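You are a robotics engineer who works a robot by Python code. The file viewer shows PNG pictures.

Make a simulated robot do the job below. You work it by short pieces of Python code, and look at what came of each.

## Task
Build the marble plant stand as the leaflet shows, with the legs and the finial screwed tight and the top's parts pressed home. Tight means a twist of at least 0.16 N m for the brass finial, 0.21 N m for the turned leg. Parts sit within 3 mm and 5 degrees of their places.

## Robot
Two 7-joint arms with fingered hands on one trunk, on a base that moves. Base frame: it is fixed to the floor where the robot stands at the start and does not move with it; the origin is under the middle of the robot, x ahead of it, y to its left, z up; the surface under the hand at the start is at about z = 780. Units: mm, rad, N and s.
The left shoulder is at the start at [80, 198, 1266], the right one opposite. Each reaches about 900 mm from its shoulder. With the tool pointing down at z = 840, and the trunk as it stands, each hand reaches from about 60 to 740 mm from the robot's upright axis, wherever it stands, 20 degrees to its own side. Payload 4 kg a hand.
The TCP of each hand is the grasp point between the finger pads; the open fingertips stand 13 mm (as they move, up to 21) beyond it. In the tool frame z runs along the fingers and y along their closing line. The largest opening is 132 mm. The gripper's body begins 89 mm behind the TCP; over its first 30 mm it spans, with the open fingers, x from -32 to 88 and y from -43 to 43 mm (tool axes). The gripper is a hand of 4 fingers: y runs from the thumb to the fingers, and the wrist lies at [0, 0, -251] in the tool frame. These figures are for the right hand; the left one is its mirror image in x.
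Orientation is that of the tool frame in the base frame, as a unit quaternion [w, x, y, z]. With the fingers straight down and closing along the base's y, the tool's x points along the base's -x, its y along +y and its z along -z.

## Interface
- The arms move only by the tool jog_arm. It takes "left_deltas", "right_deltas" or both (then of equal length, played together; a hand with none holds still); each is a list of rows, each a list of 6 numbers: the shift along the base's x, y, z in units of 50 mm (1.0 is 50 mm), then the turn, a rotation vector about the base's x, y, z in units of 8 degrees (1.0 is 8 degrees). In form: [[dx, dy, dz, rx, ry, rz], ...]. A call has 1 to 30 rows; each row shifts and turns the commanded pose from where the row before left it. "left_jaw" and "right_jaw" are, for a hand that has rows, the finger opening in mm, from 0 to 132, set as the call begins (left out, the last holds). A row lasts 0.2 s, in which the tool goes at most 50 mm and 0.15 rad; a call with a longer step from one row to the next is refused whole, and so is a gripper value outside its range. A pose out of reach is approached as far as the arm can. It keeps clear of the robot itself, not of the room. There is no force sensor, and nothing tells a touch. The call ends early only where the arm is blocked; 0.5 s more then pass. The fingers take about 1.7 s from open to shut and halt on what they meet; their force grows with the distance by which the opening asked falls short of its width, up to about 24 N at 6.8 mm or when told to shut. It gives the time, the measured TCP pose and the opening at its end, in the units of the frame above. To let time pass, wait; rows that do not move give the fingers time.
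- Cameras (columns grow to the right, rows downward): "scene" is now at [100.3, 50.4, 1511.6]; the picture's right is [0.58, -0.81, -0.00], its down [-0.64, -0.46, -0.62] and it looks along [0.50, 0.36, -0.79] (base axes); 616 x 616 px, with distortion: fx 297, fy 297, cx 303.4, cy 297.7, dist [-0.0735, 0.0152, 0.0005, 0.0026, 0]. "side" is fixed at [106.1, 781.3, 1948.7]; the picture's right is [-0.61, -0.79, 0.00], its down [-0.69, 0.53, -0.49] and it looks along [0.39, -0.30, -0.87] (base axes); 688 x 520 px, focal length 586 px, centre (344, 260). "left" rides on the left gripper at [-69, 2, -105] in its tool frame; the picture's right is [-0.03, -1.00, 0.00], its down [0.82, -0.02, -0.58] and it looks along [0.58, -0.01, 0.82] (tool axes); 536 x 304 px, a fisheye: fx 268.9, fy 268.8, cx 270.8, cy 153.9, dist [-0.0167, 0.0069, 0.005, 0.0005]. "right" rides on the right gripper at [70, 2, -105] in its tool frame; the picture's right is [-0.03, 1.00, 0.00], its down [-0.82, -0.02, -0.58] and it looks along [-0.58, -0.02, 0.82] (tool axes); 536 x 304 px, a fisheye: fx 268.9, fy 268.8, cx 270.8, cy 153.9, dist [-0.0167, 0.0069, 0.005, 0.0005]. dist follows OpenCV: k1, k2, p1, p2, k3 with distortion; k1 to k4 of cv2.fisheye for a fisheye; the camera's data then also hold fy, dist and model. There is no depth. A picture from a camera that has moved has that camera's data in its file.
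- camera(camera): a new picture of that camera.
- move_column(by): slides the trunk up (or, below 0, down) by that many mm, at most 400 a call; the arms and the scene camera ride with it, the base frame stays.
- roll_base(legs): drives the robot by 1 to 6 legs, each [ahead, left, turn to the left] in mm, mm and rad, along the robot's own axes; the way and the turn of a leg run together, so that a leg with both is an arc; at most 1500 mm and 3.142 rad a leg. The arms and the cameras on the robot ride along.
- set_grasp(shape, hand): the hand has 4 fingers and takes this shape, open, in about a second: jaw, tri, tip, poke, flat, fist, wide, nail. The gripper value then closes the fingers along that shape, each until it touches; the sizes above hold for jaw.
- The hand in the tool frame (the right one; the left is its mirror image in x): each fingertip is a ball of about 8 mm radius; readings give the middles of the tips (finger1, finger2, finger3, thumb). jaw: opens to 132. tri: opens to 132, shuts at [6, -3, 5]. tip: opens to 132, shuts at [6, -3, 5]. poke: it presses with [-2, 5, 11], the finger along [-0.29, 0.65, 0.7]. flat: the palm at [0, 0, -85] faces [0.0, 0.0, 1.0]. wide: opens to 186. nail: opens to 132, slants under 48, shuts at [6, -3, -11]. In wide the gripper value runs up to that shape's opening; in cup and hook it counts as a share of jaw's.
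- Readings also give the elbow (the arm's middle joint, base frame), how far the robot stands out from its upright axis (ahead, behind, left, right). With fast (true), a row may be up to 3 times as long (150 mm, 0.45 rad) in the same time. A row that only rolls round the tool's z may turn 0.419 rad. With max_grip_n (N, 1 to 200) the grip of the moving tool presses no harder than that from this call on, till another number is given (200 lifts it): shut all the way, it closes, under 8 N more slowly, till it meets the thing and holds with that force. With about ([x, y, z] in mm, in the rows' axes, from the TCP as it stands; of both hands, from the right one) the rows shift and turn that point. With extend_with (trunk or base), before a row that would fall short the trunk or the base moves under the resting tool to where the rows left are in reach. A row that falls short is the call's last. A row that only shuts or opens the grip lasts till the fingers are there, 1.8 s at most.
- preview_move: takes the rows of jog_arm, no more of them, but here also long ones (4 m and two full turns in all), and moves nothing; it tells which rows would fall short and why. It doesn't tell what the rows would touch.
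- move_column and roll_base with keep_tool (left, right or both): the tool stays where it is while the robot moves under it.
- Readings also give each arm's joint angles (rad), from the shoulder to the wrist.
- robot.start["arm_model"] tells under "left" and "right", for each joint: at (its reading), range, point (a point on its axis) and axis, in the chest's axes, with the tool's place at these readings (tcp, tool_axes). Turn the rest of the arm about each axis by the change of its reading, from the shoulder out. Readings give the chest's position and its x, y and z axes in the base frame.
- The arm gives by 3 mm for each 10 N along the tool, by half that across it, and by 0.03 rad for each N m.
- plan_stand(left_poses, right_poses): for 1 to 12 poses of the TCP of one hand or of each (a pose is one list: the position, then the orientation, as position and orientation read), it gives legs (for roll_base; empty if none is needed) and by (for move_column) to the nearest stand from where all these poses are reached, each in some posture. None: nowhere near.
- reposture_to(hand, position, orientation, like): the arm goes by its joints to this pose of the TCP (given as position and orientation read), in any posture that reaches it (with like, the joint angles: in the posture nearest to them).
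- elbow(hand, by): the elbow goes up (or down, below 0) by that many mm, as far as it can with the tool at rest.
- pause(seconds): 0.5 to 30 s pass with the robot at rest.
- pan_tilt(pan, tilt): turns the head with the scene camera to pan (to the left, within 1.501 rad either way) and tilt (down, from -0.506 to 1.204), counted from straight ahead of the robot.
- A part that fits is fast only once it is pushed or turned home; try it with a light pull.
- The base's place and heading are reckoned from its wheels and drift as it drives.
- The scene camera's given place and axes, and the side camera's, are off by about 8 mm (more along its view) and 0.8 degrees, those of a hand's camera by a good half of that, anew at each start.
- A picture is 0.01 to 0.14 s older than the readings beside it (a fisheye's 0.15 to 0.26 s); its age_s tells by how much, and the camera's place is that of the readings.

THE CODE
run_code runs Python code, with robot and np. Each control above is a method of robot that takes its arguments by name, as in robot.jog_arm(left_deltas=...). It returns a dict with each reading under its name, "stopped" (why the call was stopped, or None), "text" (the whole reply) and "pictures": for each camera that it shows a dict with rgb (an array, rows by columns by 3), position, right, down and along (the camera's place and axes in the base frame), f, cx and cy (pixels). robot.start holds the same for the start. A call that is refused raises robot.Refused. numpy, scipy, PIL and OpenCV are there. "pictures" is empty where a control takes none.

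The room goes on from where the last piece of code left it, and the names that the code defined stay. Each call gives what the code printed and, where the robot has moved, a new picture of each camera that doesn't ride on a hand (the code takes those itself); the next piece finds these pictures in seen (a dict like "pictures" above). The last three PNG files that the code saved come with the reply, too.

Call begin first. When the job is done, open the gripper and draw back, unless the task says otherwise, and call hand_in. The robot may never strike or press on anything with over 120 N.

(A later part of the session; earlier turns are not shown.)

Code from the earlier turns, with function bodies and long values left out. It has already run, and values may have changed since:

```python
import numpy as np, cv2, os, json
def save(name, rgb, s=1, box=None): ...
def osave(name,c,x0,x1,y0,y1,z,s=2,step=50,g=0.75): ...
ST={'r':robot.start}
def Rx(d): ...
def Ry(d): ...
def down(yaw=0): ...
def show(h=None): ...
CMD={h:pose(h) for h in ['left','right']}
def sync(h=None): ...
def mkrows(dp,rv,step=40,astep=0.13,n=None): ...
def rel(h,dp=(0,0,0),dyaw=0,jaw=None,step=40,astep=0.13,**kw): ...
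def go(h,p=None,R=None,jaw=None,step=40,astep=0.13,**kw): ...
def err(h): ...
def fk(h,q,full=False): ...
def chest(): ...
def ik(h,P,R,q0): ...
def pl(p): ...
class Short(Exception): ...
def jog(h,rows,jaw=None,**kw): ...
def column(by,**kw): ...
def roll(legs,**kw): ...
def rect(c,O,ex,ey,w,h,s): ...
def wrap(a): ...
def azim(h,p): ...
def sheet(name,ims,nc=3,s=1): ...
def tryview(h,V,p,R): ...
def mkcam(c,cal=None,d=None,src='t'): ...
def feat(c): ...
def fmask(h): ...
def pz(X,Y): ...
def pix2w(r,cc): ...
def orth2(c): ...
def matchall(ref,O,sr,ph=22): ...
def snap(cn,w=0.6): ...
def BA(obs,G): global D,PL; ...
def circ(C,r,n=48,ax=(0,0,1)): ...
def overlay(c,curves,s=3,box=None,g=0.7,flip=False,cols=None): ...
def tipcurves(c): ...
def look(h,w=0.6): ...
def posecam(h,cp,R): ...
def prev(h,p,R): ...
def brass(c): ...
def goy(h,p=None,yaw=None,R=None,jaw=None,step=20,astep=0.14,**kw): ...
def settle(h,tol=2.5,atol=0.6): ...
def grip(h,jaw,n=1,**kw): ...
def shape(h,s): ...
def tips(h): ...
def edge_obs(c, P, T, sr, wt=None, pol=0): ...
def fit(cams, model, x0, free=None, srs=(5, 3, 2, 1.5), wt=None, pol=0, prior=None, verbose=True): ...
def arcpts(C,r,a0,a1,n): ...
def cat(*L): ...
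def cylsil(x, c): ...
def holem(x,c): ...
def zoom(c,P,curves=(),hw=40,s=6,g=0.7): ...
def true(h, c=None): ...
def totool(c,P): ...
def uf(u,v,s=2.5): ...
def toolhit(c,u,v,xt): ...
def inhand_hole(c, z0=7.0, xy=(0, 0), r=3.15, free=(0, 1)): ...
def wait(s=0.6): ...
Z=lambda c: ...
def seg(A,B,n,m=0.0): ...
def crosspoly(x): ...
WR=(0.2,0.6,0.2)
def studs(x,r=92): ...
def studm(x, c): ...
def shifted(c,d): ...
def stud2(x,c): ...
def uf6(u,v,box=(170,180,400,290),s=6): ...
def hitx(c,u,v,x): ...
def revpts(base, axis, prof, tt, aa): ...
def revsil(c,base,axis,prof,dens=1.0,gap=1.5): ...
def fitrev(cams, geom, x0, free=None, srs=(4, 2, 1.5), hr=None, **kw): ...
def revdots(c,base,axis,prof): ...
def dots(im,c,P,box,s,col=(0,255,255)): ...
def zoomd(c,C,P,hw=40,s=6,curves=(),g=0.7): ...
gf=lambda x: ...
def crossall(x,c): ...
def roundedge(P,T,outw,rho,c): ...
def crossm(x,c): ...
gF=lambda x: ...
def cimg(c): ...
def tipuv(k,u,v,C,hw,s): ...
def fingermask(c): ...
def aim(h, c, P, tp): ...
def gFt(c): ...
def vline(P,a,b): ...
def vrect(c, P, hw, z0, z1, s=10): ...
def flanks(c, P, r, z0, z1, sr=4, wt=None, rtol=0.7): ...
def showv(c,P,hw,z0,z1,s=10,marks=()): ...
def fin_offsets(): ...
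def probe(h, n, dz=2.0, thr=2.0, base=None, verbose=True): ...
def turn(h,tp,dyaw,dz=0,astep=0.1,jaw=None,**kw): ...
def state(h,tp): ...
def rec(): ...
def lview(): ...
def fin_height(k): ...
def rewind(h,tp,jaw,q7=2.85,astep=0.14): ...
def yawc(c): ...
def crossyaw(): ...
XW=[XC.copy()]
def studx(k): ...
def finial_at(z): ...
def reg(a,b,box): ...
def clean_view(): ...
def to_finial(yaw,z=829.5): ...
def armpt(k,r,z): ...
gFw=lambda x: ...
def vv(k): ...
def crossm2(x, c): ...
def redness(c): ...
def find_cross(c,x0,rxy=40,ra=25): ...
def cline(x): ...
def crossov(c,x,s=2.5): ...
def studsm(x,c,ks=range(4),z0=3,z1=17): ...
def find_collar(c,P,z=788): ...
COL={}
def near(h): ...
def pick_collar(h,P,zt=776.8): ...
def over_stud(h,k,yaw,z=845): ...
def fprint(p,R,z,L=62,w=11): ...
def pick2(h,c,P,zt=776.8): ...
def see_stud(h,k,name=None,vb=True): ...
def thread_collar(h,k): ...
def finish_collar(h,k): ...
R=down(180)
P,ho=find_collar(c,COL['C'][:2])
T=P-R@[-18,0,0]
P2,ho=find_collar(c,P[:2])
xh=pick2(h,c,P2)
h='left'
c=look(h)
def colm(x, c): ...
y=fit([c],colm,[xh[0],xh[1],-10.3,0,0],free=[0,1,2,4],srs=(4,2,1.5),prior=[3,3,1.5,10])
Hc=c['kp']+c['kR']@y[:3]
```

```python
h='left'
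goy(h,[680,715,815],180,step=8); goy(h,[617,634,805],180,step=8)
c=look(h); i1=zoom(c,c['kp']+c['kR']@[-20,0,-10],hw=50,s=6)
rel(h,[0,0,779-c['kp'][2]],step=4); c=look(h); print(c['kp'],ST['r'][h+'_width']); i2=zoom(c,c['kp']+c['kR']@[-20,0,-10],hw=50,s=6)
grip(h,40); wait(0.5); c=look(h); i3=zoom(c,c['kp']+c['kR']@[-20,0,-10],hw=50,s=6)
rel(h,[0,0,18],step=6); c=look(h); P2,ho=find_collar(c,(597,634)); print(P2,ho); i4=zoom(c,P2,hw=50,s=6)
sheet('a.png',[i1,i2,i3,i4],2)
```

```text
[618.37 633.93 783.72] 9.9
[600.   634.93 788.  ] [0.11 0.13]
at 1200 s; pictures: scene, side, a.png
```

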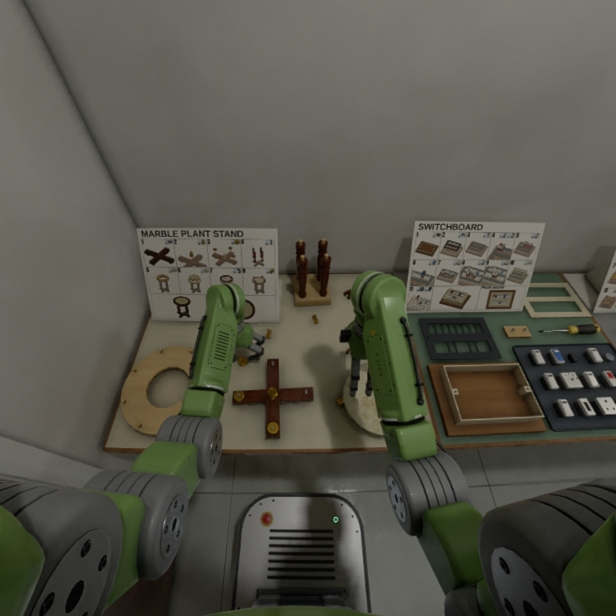

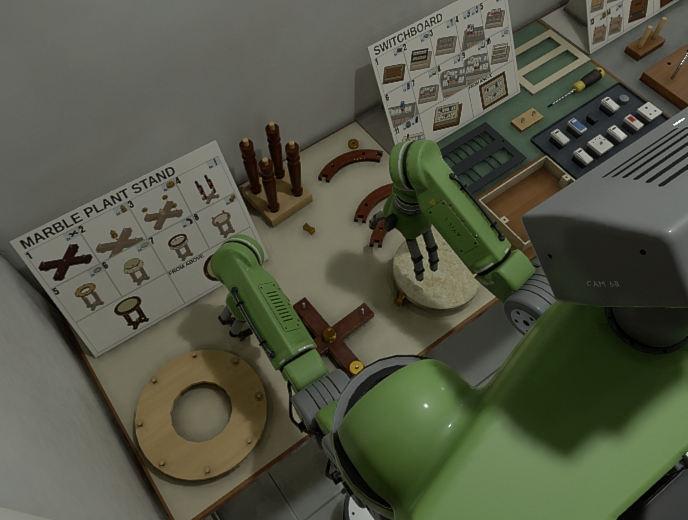

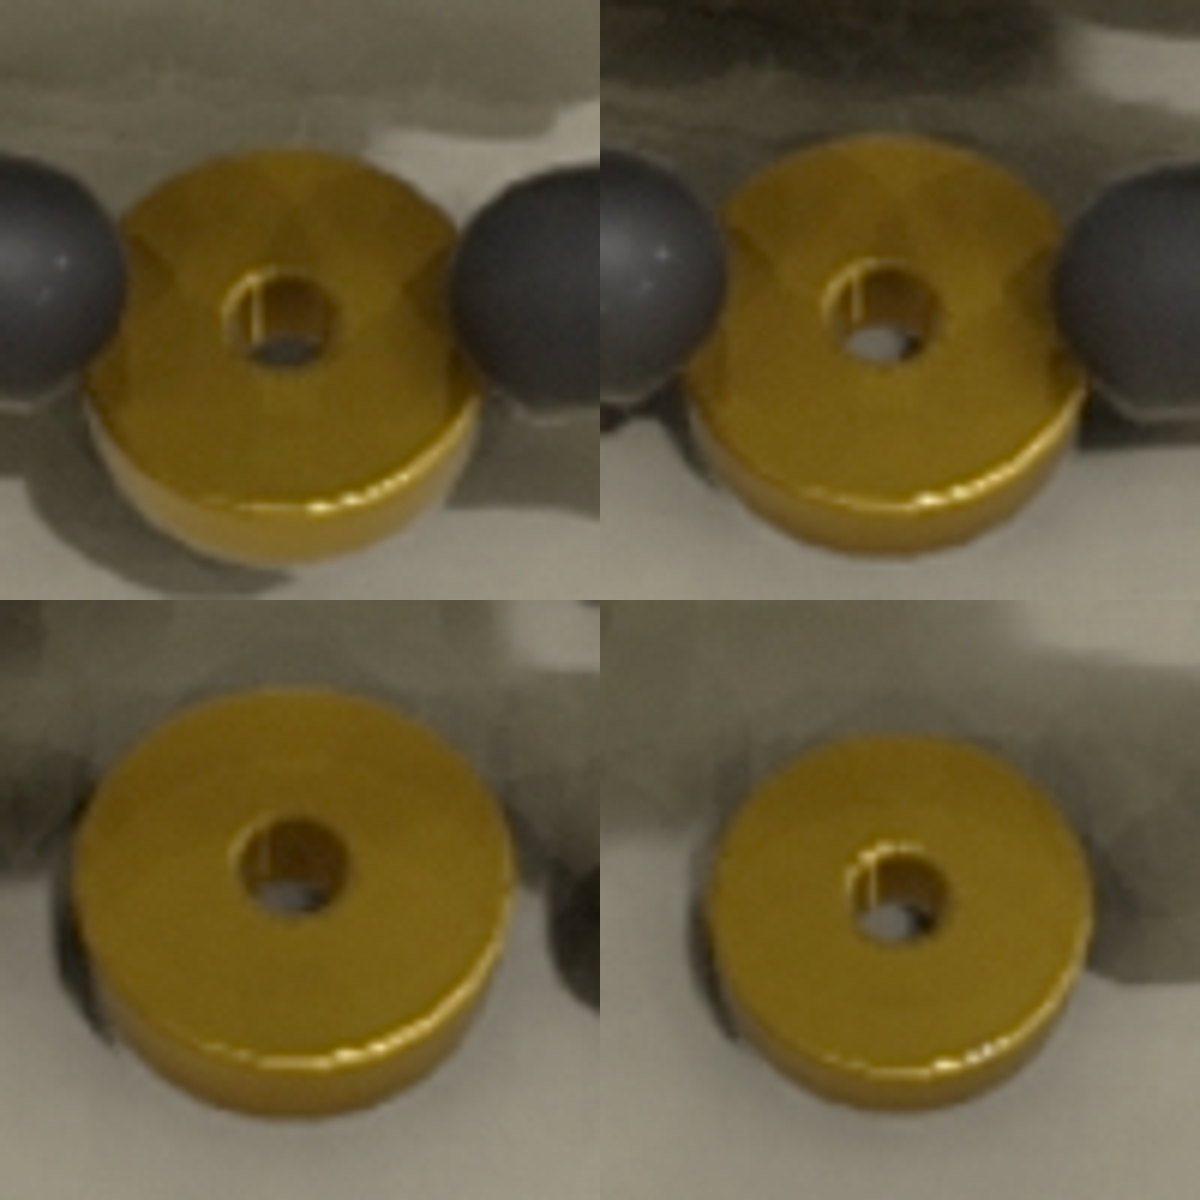

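```python
h='left'; PC=P2.copy(); ims=[i4]
rel(h,[0,0,80],step=12)
for k in (1,2):
    S=studs(XW[0],89)[k]; T=S-down(180)@[-24,0,0]
    goy(h,[T[0],T[1],880],180,step=15); goy(h,[T[0],T[1],845 if k==1 else 838],step=8); c=look(h); ims.append(zoom(c,S+[0,0,8],hw=30,s=10))
    goy(h,[T[0]+15,T[1],870],step=8); c=look(h); ims.append(zoom(c,S+[0,0,8],hw=30,s=10))
    goy(h,[T[0]+15,T[1],885],step=8)
sheet('a.png',ims,3)
```

```text
at 1216 s; pictures: scene, side, a.png
```

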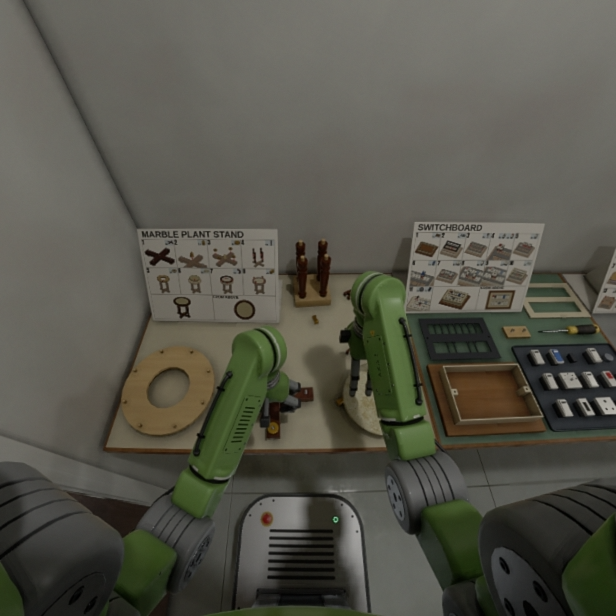

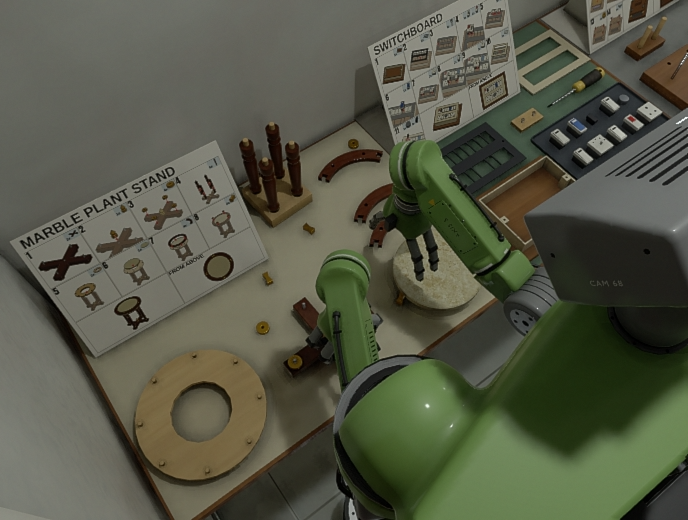

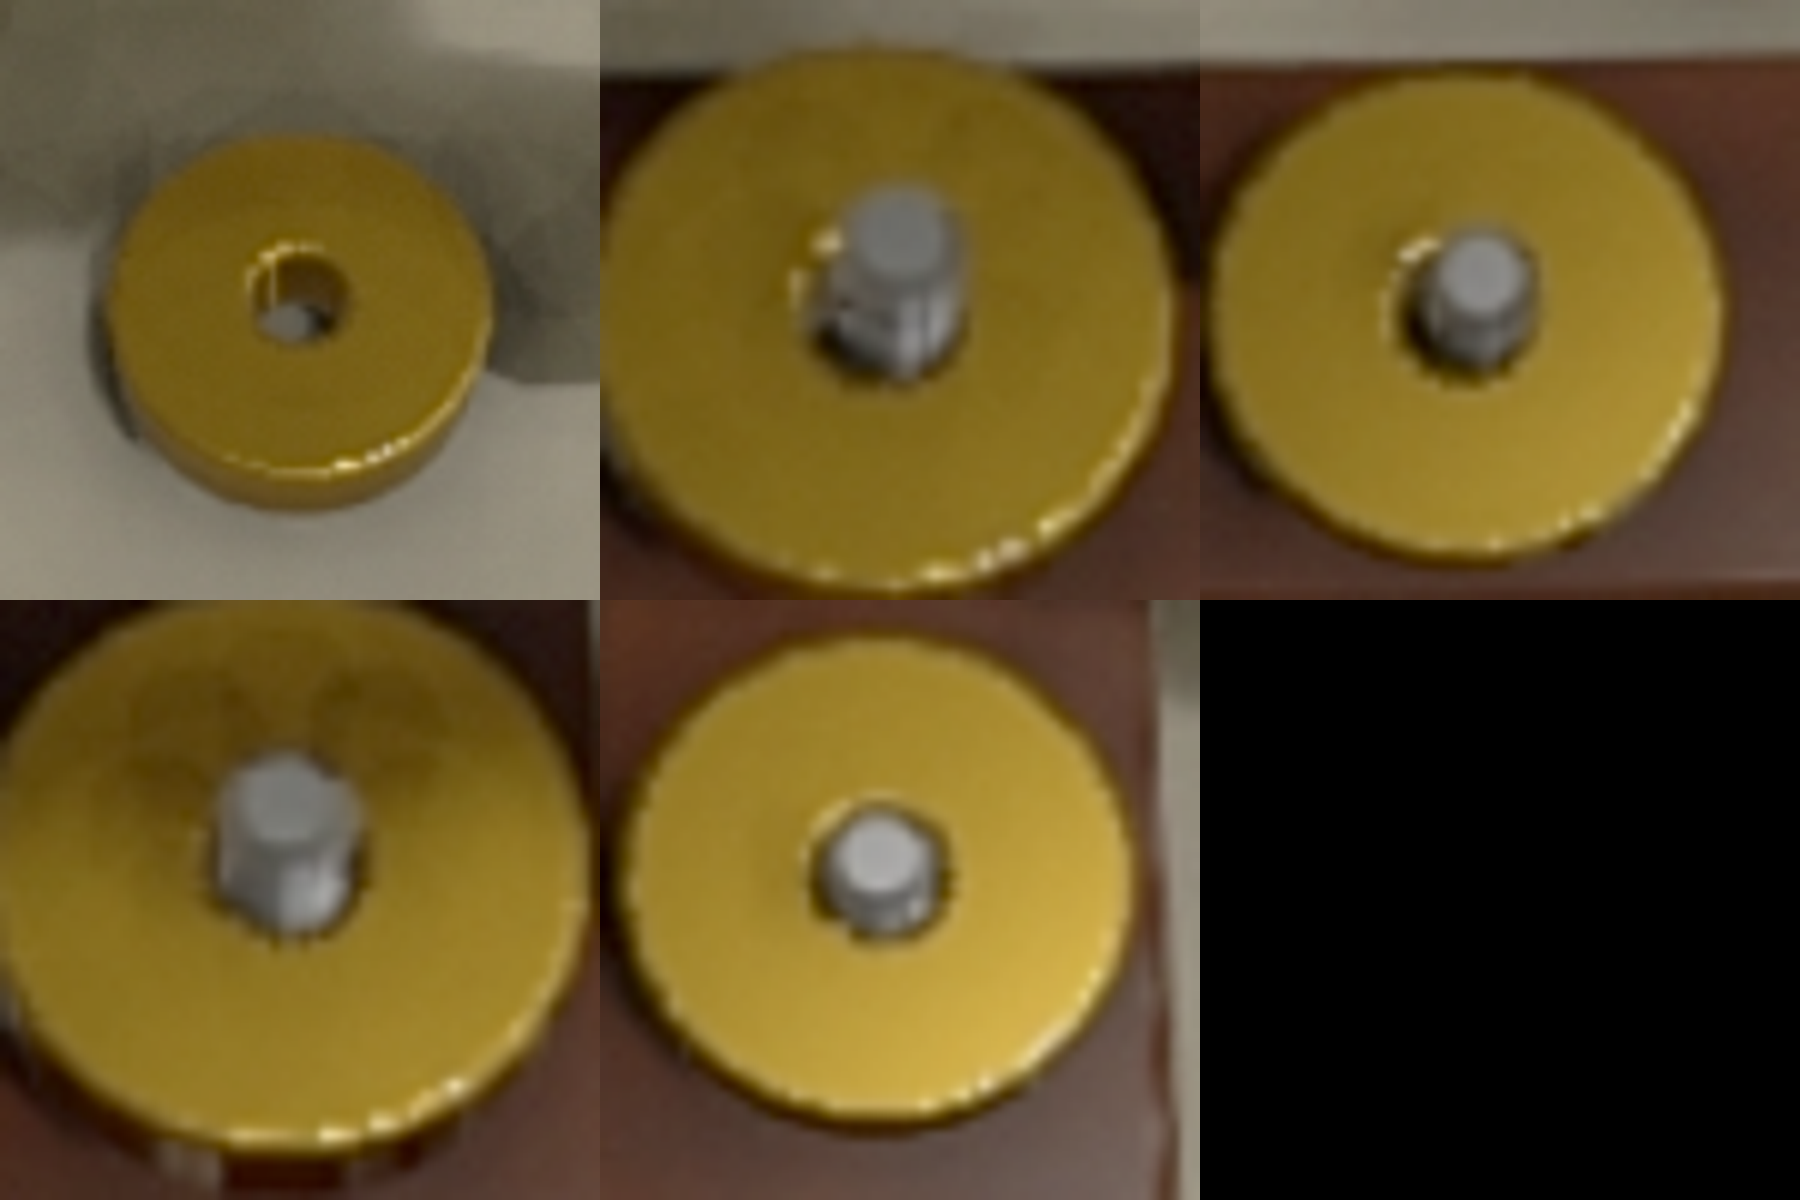

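```python
h='left'; R=down(180); T=PC-R@[-18,0,0]
goy(h,[T[0],T[1],885],180,step=15); goy(h,[T[0],T[1],830],step=12); goy(h,[T[0],T[1],797],step=6)
c=look(h); P2,ho=find_collar(c,PC[:2]); print(P2,ho,aim(h,c,P2,[-18,0,0]),c['kp'])
def pick2(h,c,P,zt=776.6):
    d=aim(h,c,P,[near(h),0,0]); assert np.linalg.norm(d[:2])<6
    rel(h,[d[0],d[1],781-c['kp'][2]],step=5); c=look(h); P,ho=find_collar(c,P[:2]); d=aim(h,c,P,[near(h),0,0]); print('low',c['kp'],'tool',totool(c,P),ho)
    if np.linalg.norm(d[:2])>3: d*=0
    rel(h,[d[0]*0.8,d[1]*0.8,zt-c['kp'][2]],step=3); c=look(h); P,ho=find_collar(c,P[:2]); print('down',c['kp'],'tool',totool(c,P))
    im2=overlay(c,[circ(P,14),circ(P,3.15)],1.5,flip=True)
    grip(h,0,max_grip_n=5); wait(0.5); print('w',ST['r'][h+'_width'],tips(h).round(1).tolist())
    rel(h,[0,0,24],step=8); c=look(h); x=inhand_hole(c,-10.3,xy=(near(h),0))
    print('w',ST['r'][h+'_width'],'hole in tool',x)
    im3=overlay(c,[circ(c['kp']+c['kR']@x[:3],14,ax=c['kR'][:,2]),circ(c['kp']+c['kR']@x[:3],3.15,ax=c['kR'][:,2])],1.5,flip=True)
    sheet('p.png',[im2,im3],2)
    return x
xh=pick2(h,c,P2)
assert np.linalg.norm(xh[:2]-[-18,0])<1.5 and ST['r'][h+'_width']>9.5
rel(h,[0,0,75],step=10)
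over_stud(h,0,2.2,850)
c,x,S,H=see_stud(h,0,'a.png'); show(h)
```

```text
[600.17 635.13 788.  ] [ 0.5  -0.31] [-1.67 -0.87 -8.34] [619.84 635.99 796.2 ]
low [618.69 634.44 780.4 ] tool [-18.24  -0.78  -7.46] [ 0.   -0.12]
down [617.4  635.09 777.89] tool [-14.47   0.05 -10.01]
w 17.8 [[-17.5, 18.9, -11.0], [17.6, 9.9, -11.2], [17.6, -10.5, -10.8], [-18.7, -23.2, -10.3]]
fit [-20.06   0.07 -10.3    3.15] n 17 med px 0.24
w 8.4 hole in tool [-20.06   0.07 -10.3    3.15]
Traceback (most recent call last):
  File "code115", line 17, in <module>
    assert np.linalg.norm(xh[:2]-[-18,0])<1.5 and ST['r'][h+'_width']>9.5
           ^^^^^^^^^^^^^^^^^^^^^^^^^^^^^^^^^^^^^^^^^^^^^^^^^^^^^^^^^^^^^^
AssertionError
at 1229 s; pictures: scene, side, p.png
```

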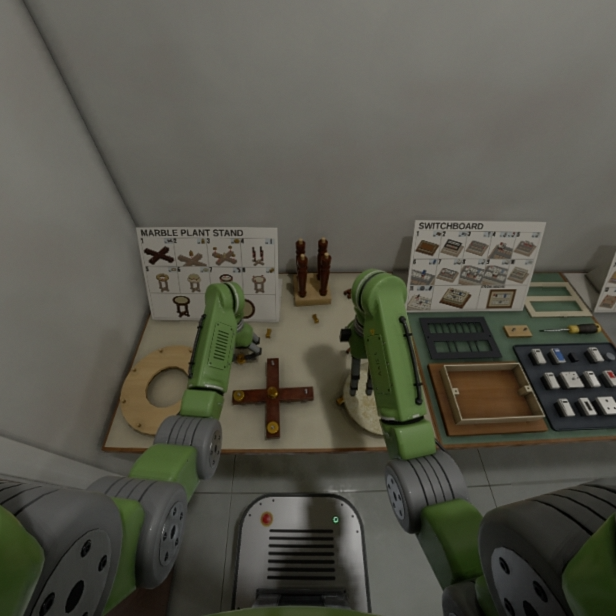

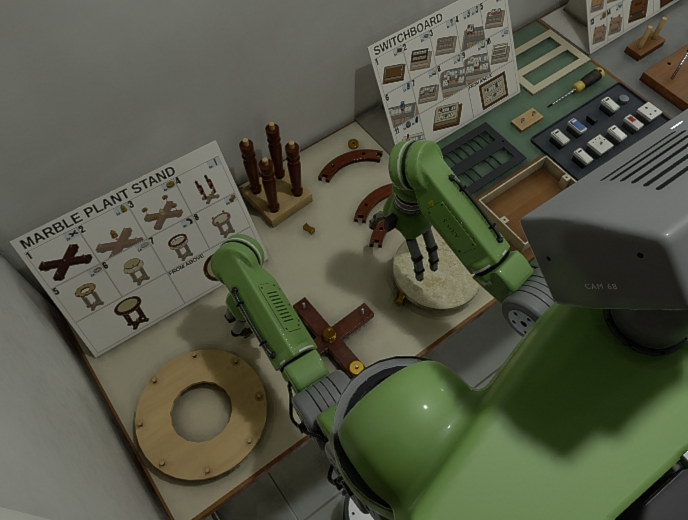

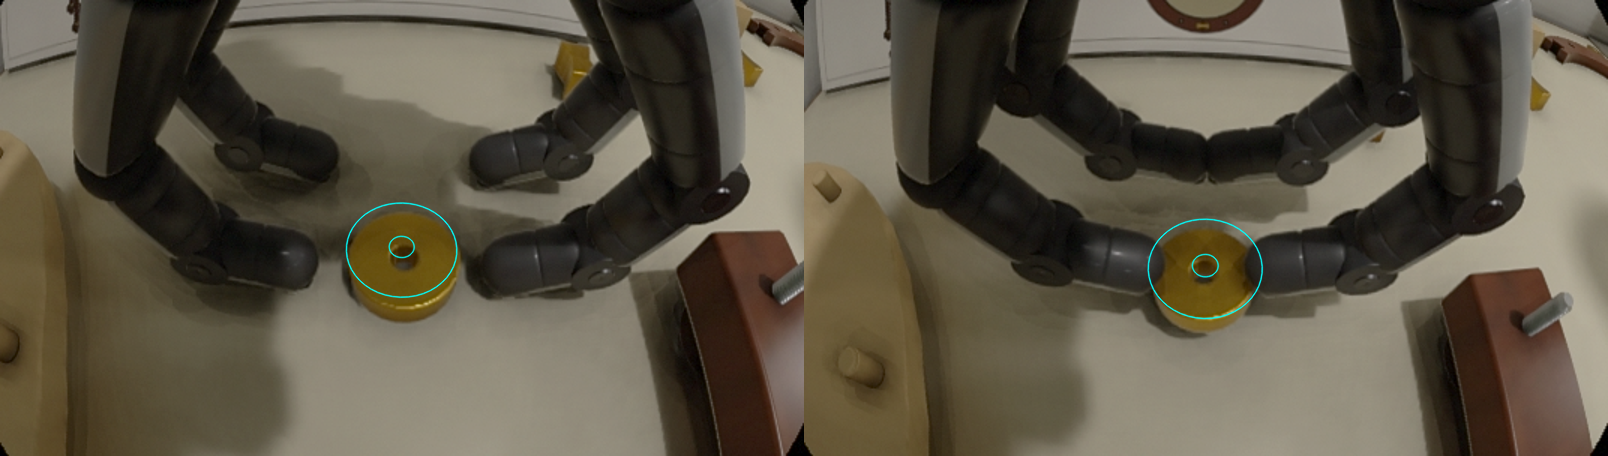

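```python
h='left'; c=look(h)
rel(h,[0,0,783-c['kp'][2]],step=4); grip(h,38); wait(0.5)
c=look(h); P,ho=find_collar(c,(600,635)); print(c['kp'],P,ho,totool(c,P))
d=aim(h,c,P,[-18,0,0]); assert np.linalg.norm(d[:2])<3
rel(h,[d[0]*.7,d[1]*.7,777.2-c['kp'][2]],step=3); c=look(h); print(c['kp'],totool(c,P))
def shut(h,jaw=0,n=5,wmax=11.5,tmax=5):
    grip(h,jaw,max_grip_n=n); w=[ST['r'][h+'_width']]
    for i in range(tmax*2):
        wait(0.5); w.append(ST['r'][h+'_width'])
        if w[-1]<wmax and abs(w[-1]-w[-2])<1.5: break
    print('closing',w)
shut(h)
rel(h,[0,0,24],step=8); c=look(h); xh=inhand_hole(c,-10.3,xy=(-18,0)); print(ST['r'][h+'_width'],tips(h).tolist())
save('p.png',overlay(c,[circ(c['kp']+c['kR']@xh[:3],14),circ(c['kp']+c['kR']@xh[:3],3.15)],2,flip=True))
```

```text
[618.72 634.04 783.82] [601.34 634.45 788.  ] [0.21 0.19] [-17.42  -0.38  -4.05]
[618.19 635.9  777.95] [-16.93   1.53  -9.91]
closing [27.9, 20.6, 14.8, 11.5, 10.7]
fit [-17.28   0.31 -10.3    3.15] n 25 med px 0.28
10.4 [[-17.8, 19.1, -10.7], [17.6, 6.5, -10.3], [18.2, -5.8, -9.9], [-19.2, -19.2, -10.2]]
at 1239 s; pictures: scene, side, p.png
```

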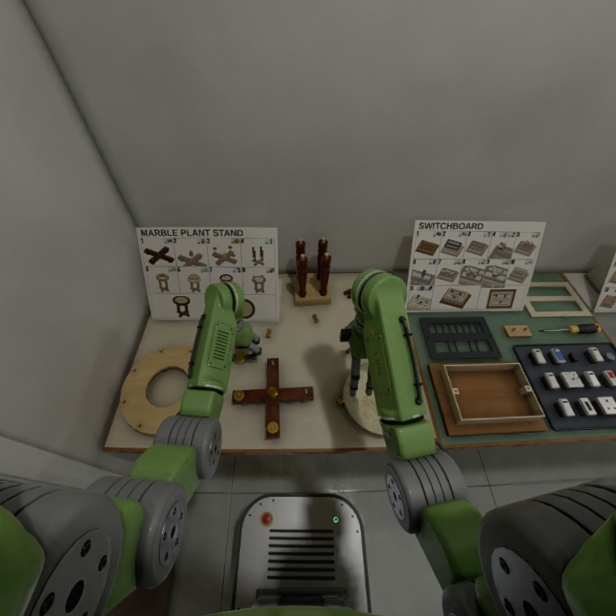

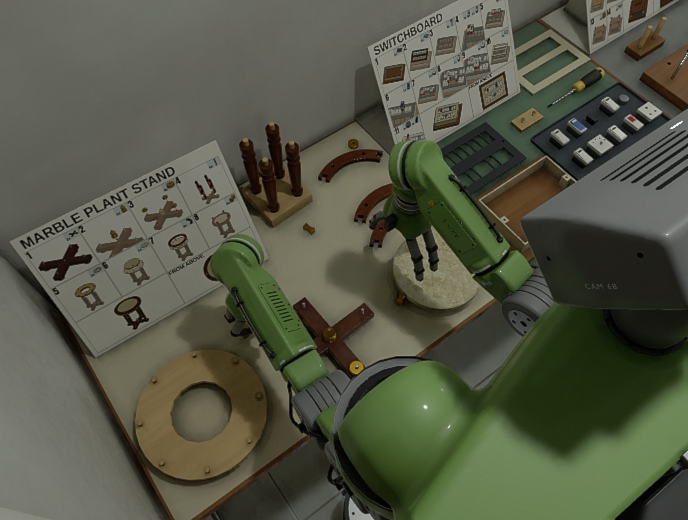

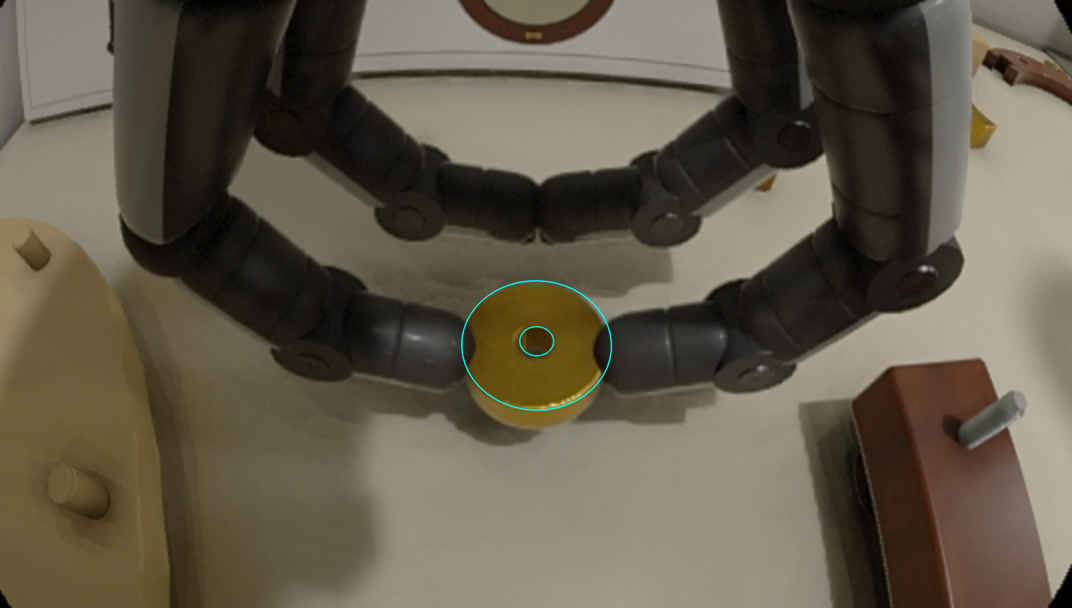

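```python
def thread_collar(h,k):
    c,x,S,H=see_stud(h,k); rel(h,[*(S-H)[:2],-(H[2]-S[2])+26],step=5); ims=[]
    for i in range(4):
        c,x,S,H=see_stud(h,k); d=(S-H)[:2]; gap=H[2]-S[2]
        if np.linalg.norm(d)<0.6 and gap<24: break
        rel(h,[*(d*0.6),-min(2,max(0,gap-22))],step=3)
    lag0=(c['kp']-CMD[h][0])[2]
    for i in range(9):
        lag=(c['kp']-CMD[h][0])[2]-lag0; d=(S-H)[:2]
        if H[2]-S[2]<15: break
        if lag>2.0: rel(h,[*(d*1.0),1.0],step=2)
        else: rel(h,[*(d*0.5),-1.6],step=2)
        c,x,S,H=see_stud(h,k); ims.append(zoom(c,H,hw=60,s=3))
    sheet('a.png',ims,3)
    return c,x,S,H
h='left'; rel(h,[0,0,75],step=10)
over_stud(h,0,2.2,850)
c,x,S,H=see_stud(h,0,'b.png'); show(h)
assert np.linalg.norm((S-H)[:2])<6
c,x,S,H=thread_collar(h,0)
```

```text
cross [488.73 538.16 809.45   2.23] d [-2.54  2.01] above cross 42.1 lag [ 2.31 -0.66 -0.89]
left [563.4 539.  849.1] yaw 1.9 z [0.006, 0.0, -1.0] w 10.4 nail q [-0.29, -0.2, 0.99, 0.99, 2.35, 2.22, -2.01]
cross [487.77 538.02 809.44   2.12] d [-3.5   1.71] above cross 42.1 lag [ 2.31 -0.66 -0.89]
cross [487.76 538.81 808.97   2.18] d [ 1.29 -0.03] above cross 26.4 lag [ 1.01  0.23 -0.93]
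cross [488.94 538.67 808.82   2.08] d [0.58 0.11] above cross 24.7 lag [ 2.13 -0.15 -0.81]
cross [487.57 538.53 809.83   2.12] d [0.77 0.45] above cross 22.3 lag [ 0.21 -0.63 -0.17]
cross [488.09 537.47 809.46   2.1 ] d [-0.1  -0.67] above cross 21.4 lag [ 1.15 -0.88 -1.15]
cross [488.97 538.3  809.88   2.15] d [0.04 0.85] above cross 18.4 lag [ 2.   -0.76 -2.14]
cross [488.33 538.21 810.34   2.16] d [-0.05  0.88] above cross 17.4 lag [ 1.43 -1.3  -1.04]
cross [488.76 538.37 809.63   2.16] d [-0.77  0.44] above cross 16.4 lag [ 2.61 -1.12 -1.21]
cross [489.44 539.08 809.88   2.22] d [0.1  0.26] above cross 14.0 lag [ 2.8  -0.38 -1.71]
at 1259 s; pictures: scene, side, b.png, a.png
```

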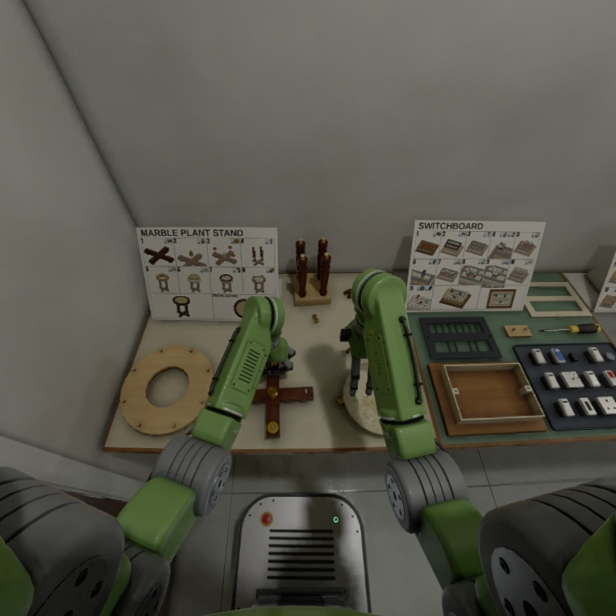

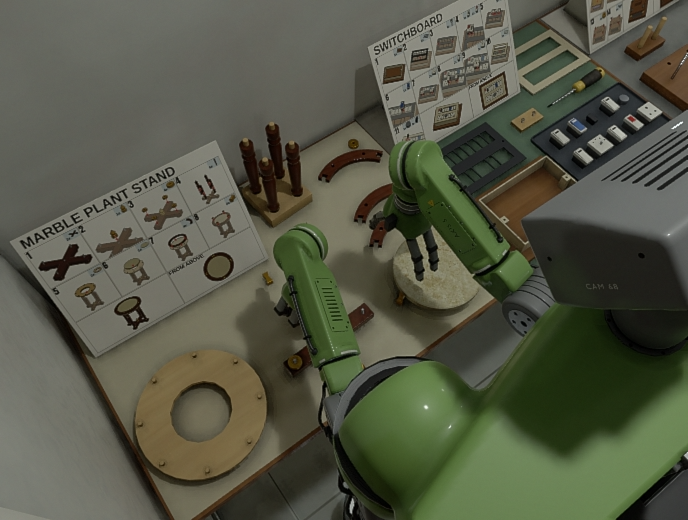

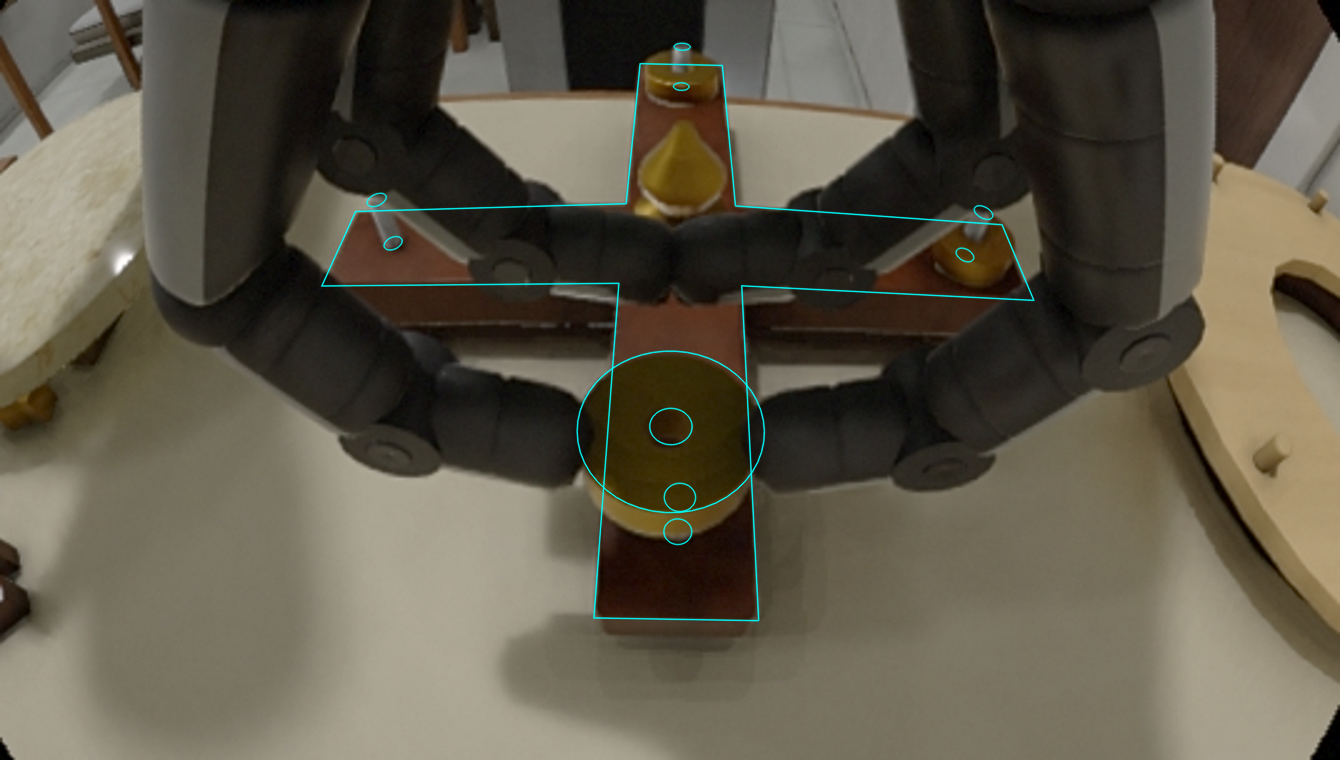

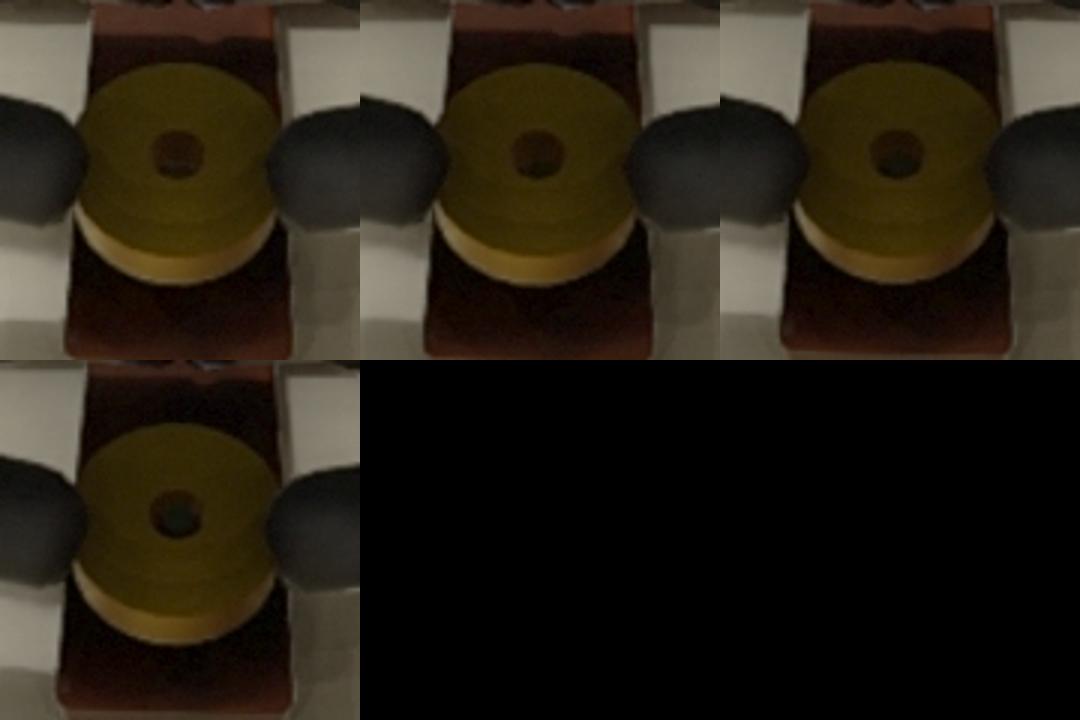

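```python
h='left'; finish_collar(h,0)
goy(h,[540,640,930],0,step=15)
h='right'; sync(h); goy(h,[560,280,940],45,step=15); goy(h,[640,220,930],0,step=15); settle(h)
c=look(h); show(); save('a.png',overlay(c,[],2.5,flip=True)); osave('b.png',c,600,980,60,520,790,s=2.5)
```

```text
cross [489.36 539.08 809.83   2.24] d [0.02 0.29] above cross 14.1 lag [ 2.79 -0.38 -1.71]
cross [490.13 538.44 810.64   2.2 ] d [ 0.4  -0.55] above cross 9.7 lag [ 3.19 -0.24 -1.22]
cross [489.2  538.86 810.08   2.24] d [ 0.8  -0.58] above cross 5.4 lag [ 1.86  0.3  -2.14]
cross [488.34 537.44 810.44   2.28] d [ 1.07 -0.35] above cross 2.1 lag [ 0.73 -1.31 -1.05]
fit [488.66 538.44 809.     2.22 108.83  16.97  20.  ] n 69 med px 0.15
left [543.8 640.7 928.9] yaw -0.2 z [-0.0, -0.004, -1.0] w 40.6 nail q [-0.04, -0.44, 1.3, 1.06, 2.16, 2.49, -2.48]
right [640.1 219.6 929.2] yaw -0.1 z [-0.004, -0.002, -1.0] w 132.1 jaw q [0.08, 0.23, 0.66, 1.06, 2.1, 2.57, 0.43]
base [79.6, 469.8, -0.021] chest [80.4, 472.2, 1341.2] t 1277.0 out [628.0, 275.0, 275.0, 322.0]
at 1277 s; pictures: scene, side, p.png, a.png, b.png
```

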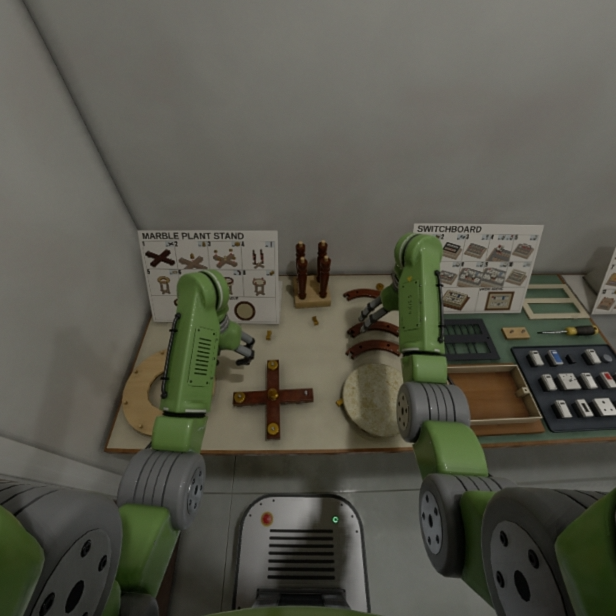

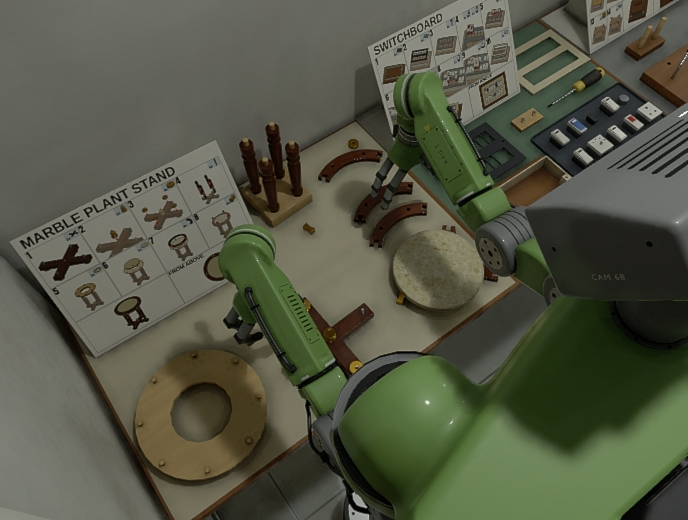

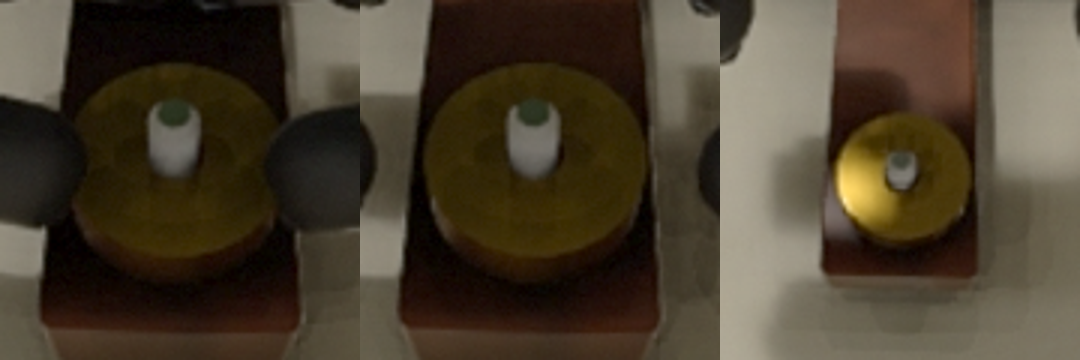

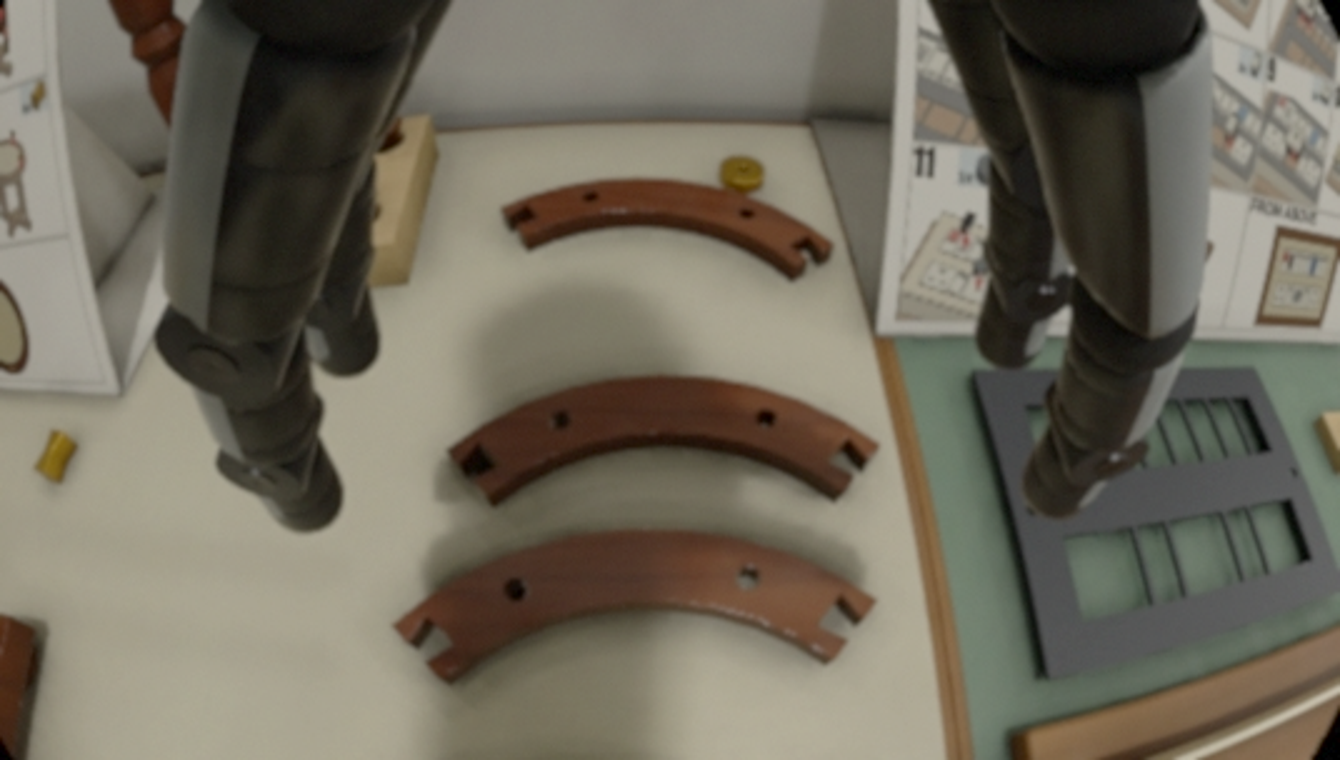

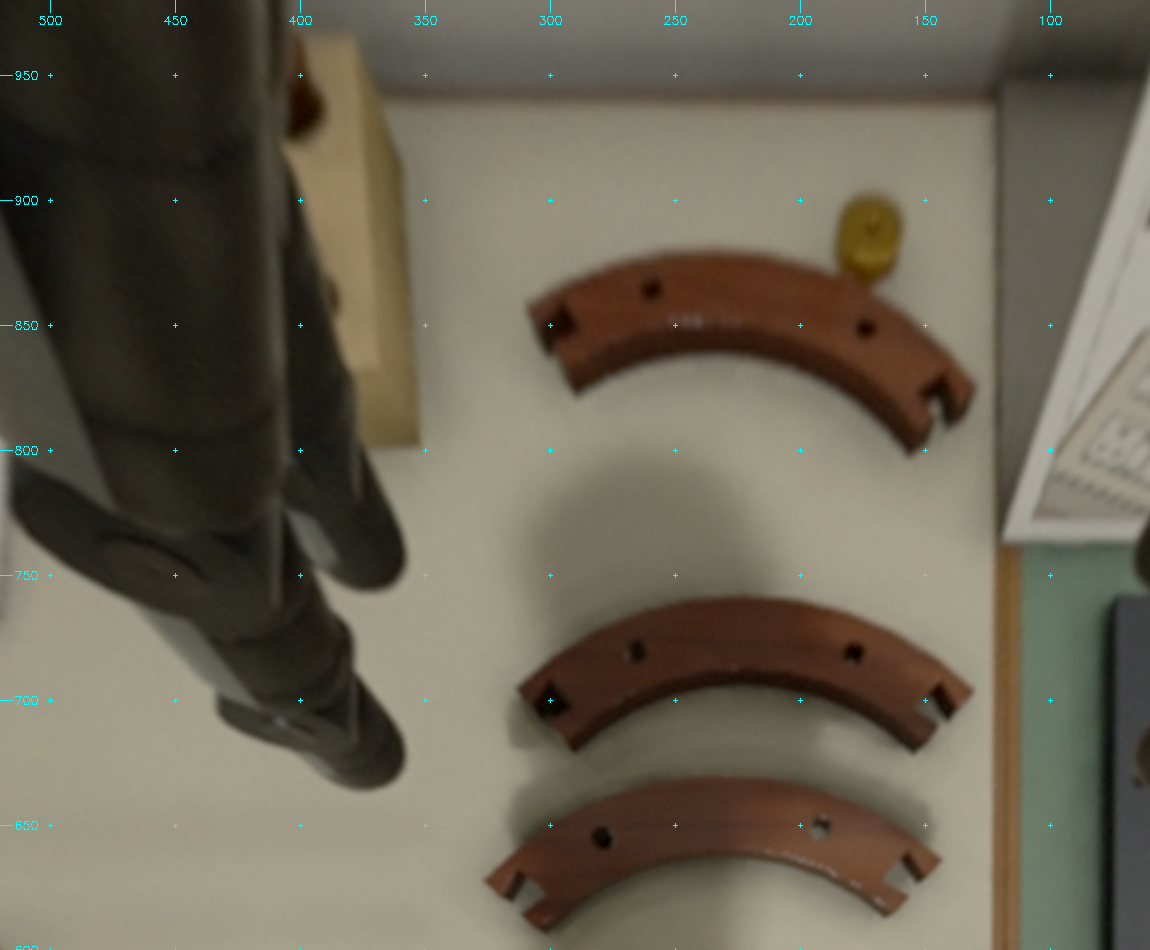

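```python
goy('left',[500,660,945],0,step=15)
goy('right',[560,290,945],-90,step=15)
r=roll([[125,-55,0.02]]); print(r['text'][:200]); show()
column(1310-chest()[0][2]); show()
```

```text
time_s: 1283.0
left_position: [628.6, 608.8, 944.3]
left_orientation: [0.002, -0.008, 1.0, -0.001]
left_width: 40.6
left_shape: nail
left_fingertips: [[-18.1, 27.7, -9.2], [17.9, 28.8, -10.6], [18.5, 
left [628.6 608.8 944.3] yaw 0.9 z [0.004, -0.002, -1.0] w 40.6 nail q [0.0, -0.63, 1.37, 1.22, 2.11, 2.56, -2.58]
right [692.7 241.5 942. ] yaw -89.1 z [0.001, 0.007, -1.0] w 132.1 jaw q [-0.06, -0.12, 0.87, 1.33, 1.83, 2.88, 1.87]
base [205.4, 411.4, -0.008] chest [209.8, 413.3, 1348.1] t 1283.0 out [570.0, 275.0, 275.0, 275.0]
left [627.1 609.7 904.8] yaw 0.9 z [0.006, -0.002, -1.0] w 40.6 nail q [0.0, -0.62, 1.36, 1.22, 2.12, 2.55, -2.58]
right [691.5 240.6 906.4] yaw -89.1 z [0.001, 0.007, -1.0] w 132.1 jaw q [-0.06, -0.12, 0.86, 1.33, 1.84, 2.88, 1.88]
base [205.3, 411.5, -0.006] chest [208.2, 414.2, 1312.1] t 1284.1 out [570.0, 275.0, 275.0, 275.0]
at 1284 s; pictures: scene, side
```

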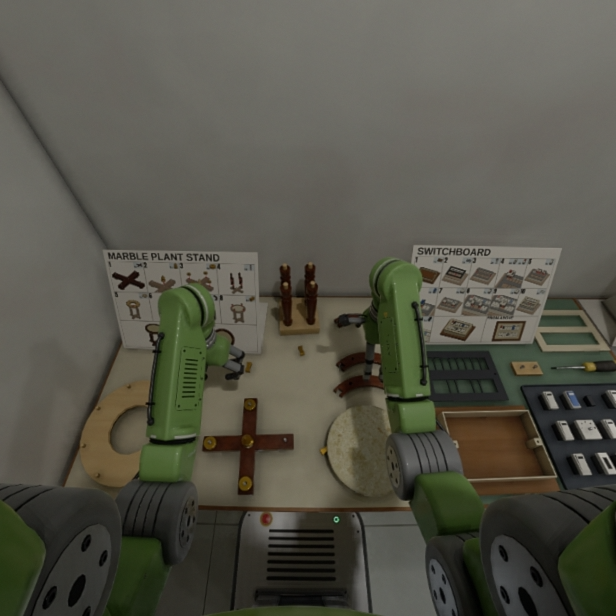

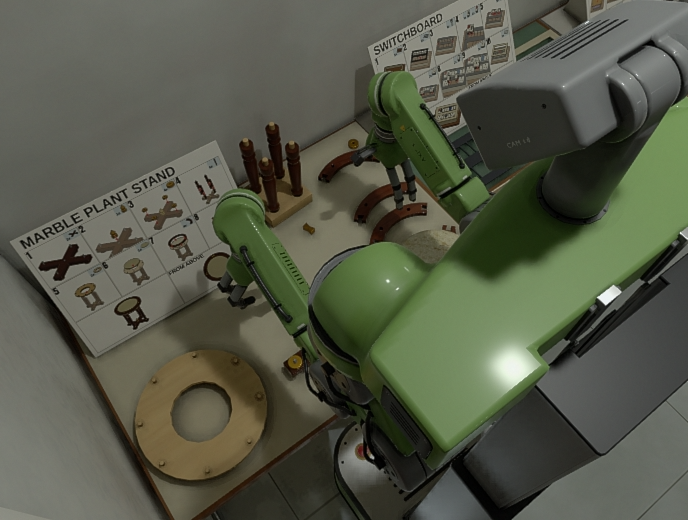

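```python
h='right'; sync()
goy(h,[790,250,890],-90,jaw=56,step=12); settle(h); c1=look(h); show(h)
save('a.png',overlay(c1,[],2.5,flip=True)); osave('b.png',c1,660,980,80,380,794,s=3.5)
```

```text
settle right [-2.3  -2.1  -1.6   0.41  0.08 -0.16] -> [ 1.5   2.1   0.1  -0.24  0.24 -0.08]
right [791.5 252.1 890. ] yaw -90.1 z [-0.004, -0.004, -1.0] w 55.5 jaw q [-0.08, 0.37, 0.44, 1.12, 2.16, 2.49, 2.24]
at 1289 s; pictures: scene, side, a.png, b.png
```

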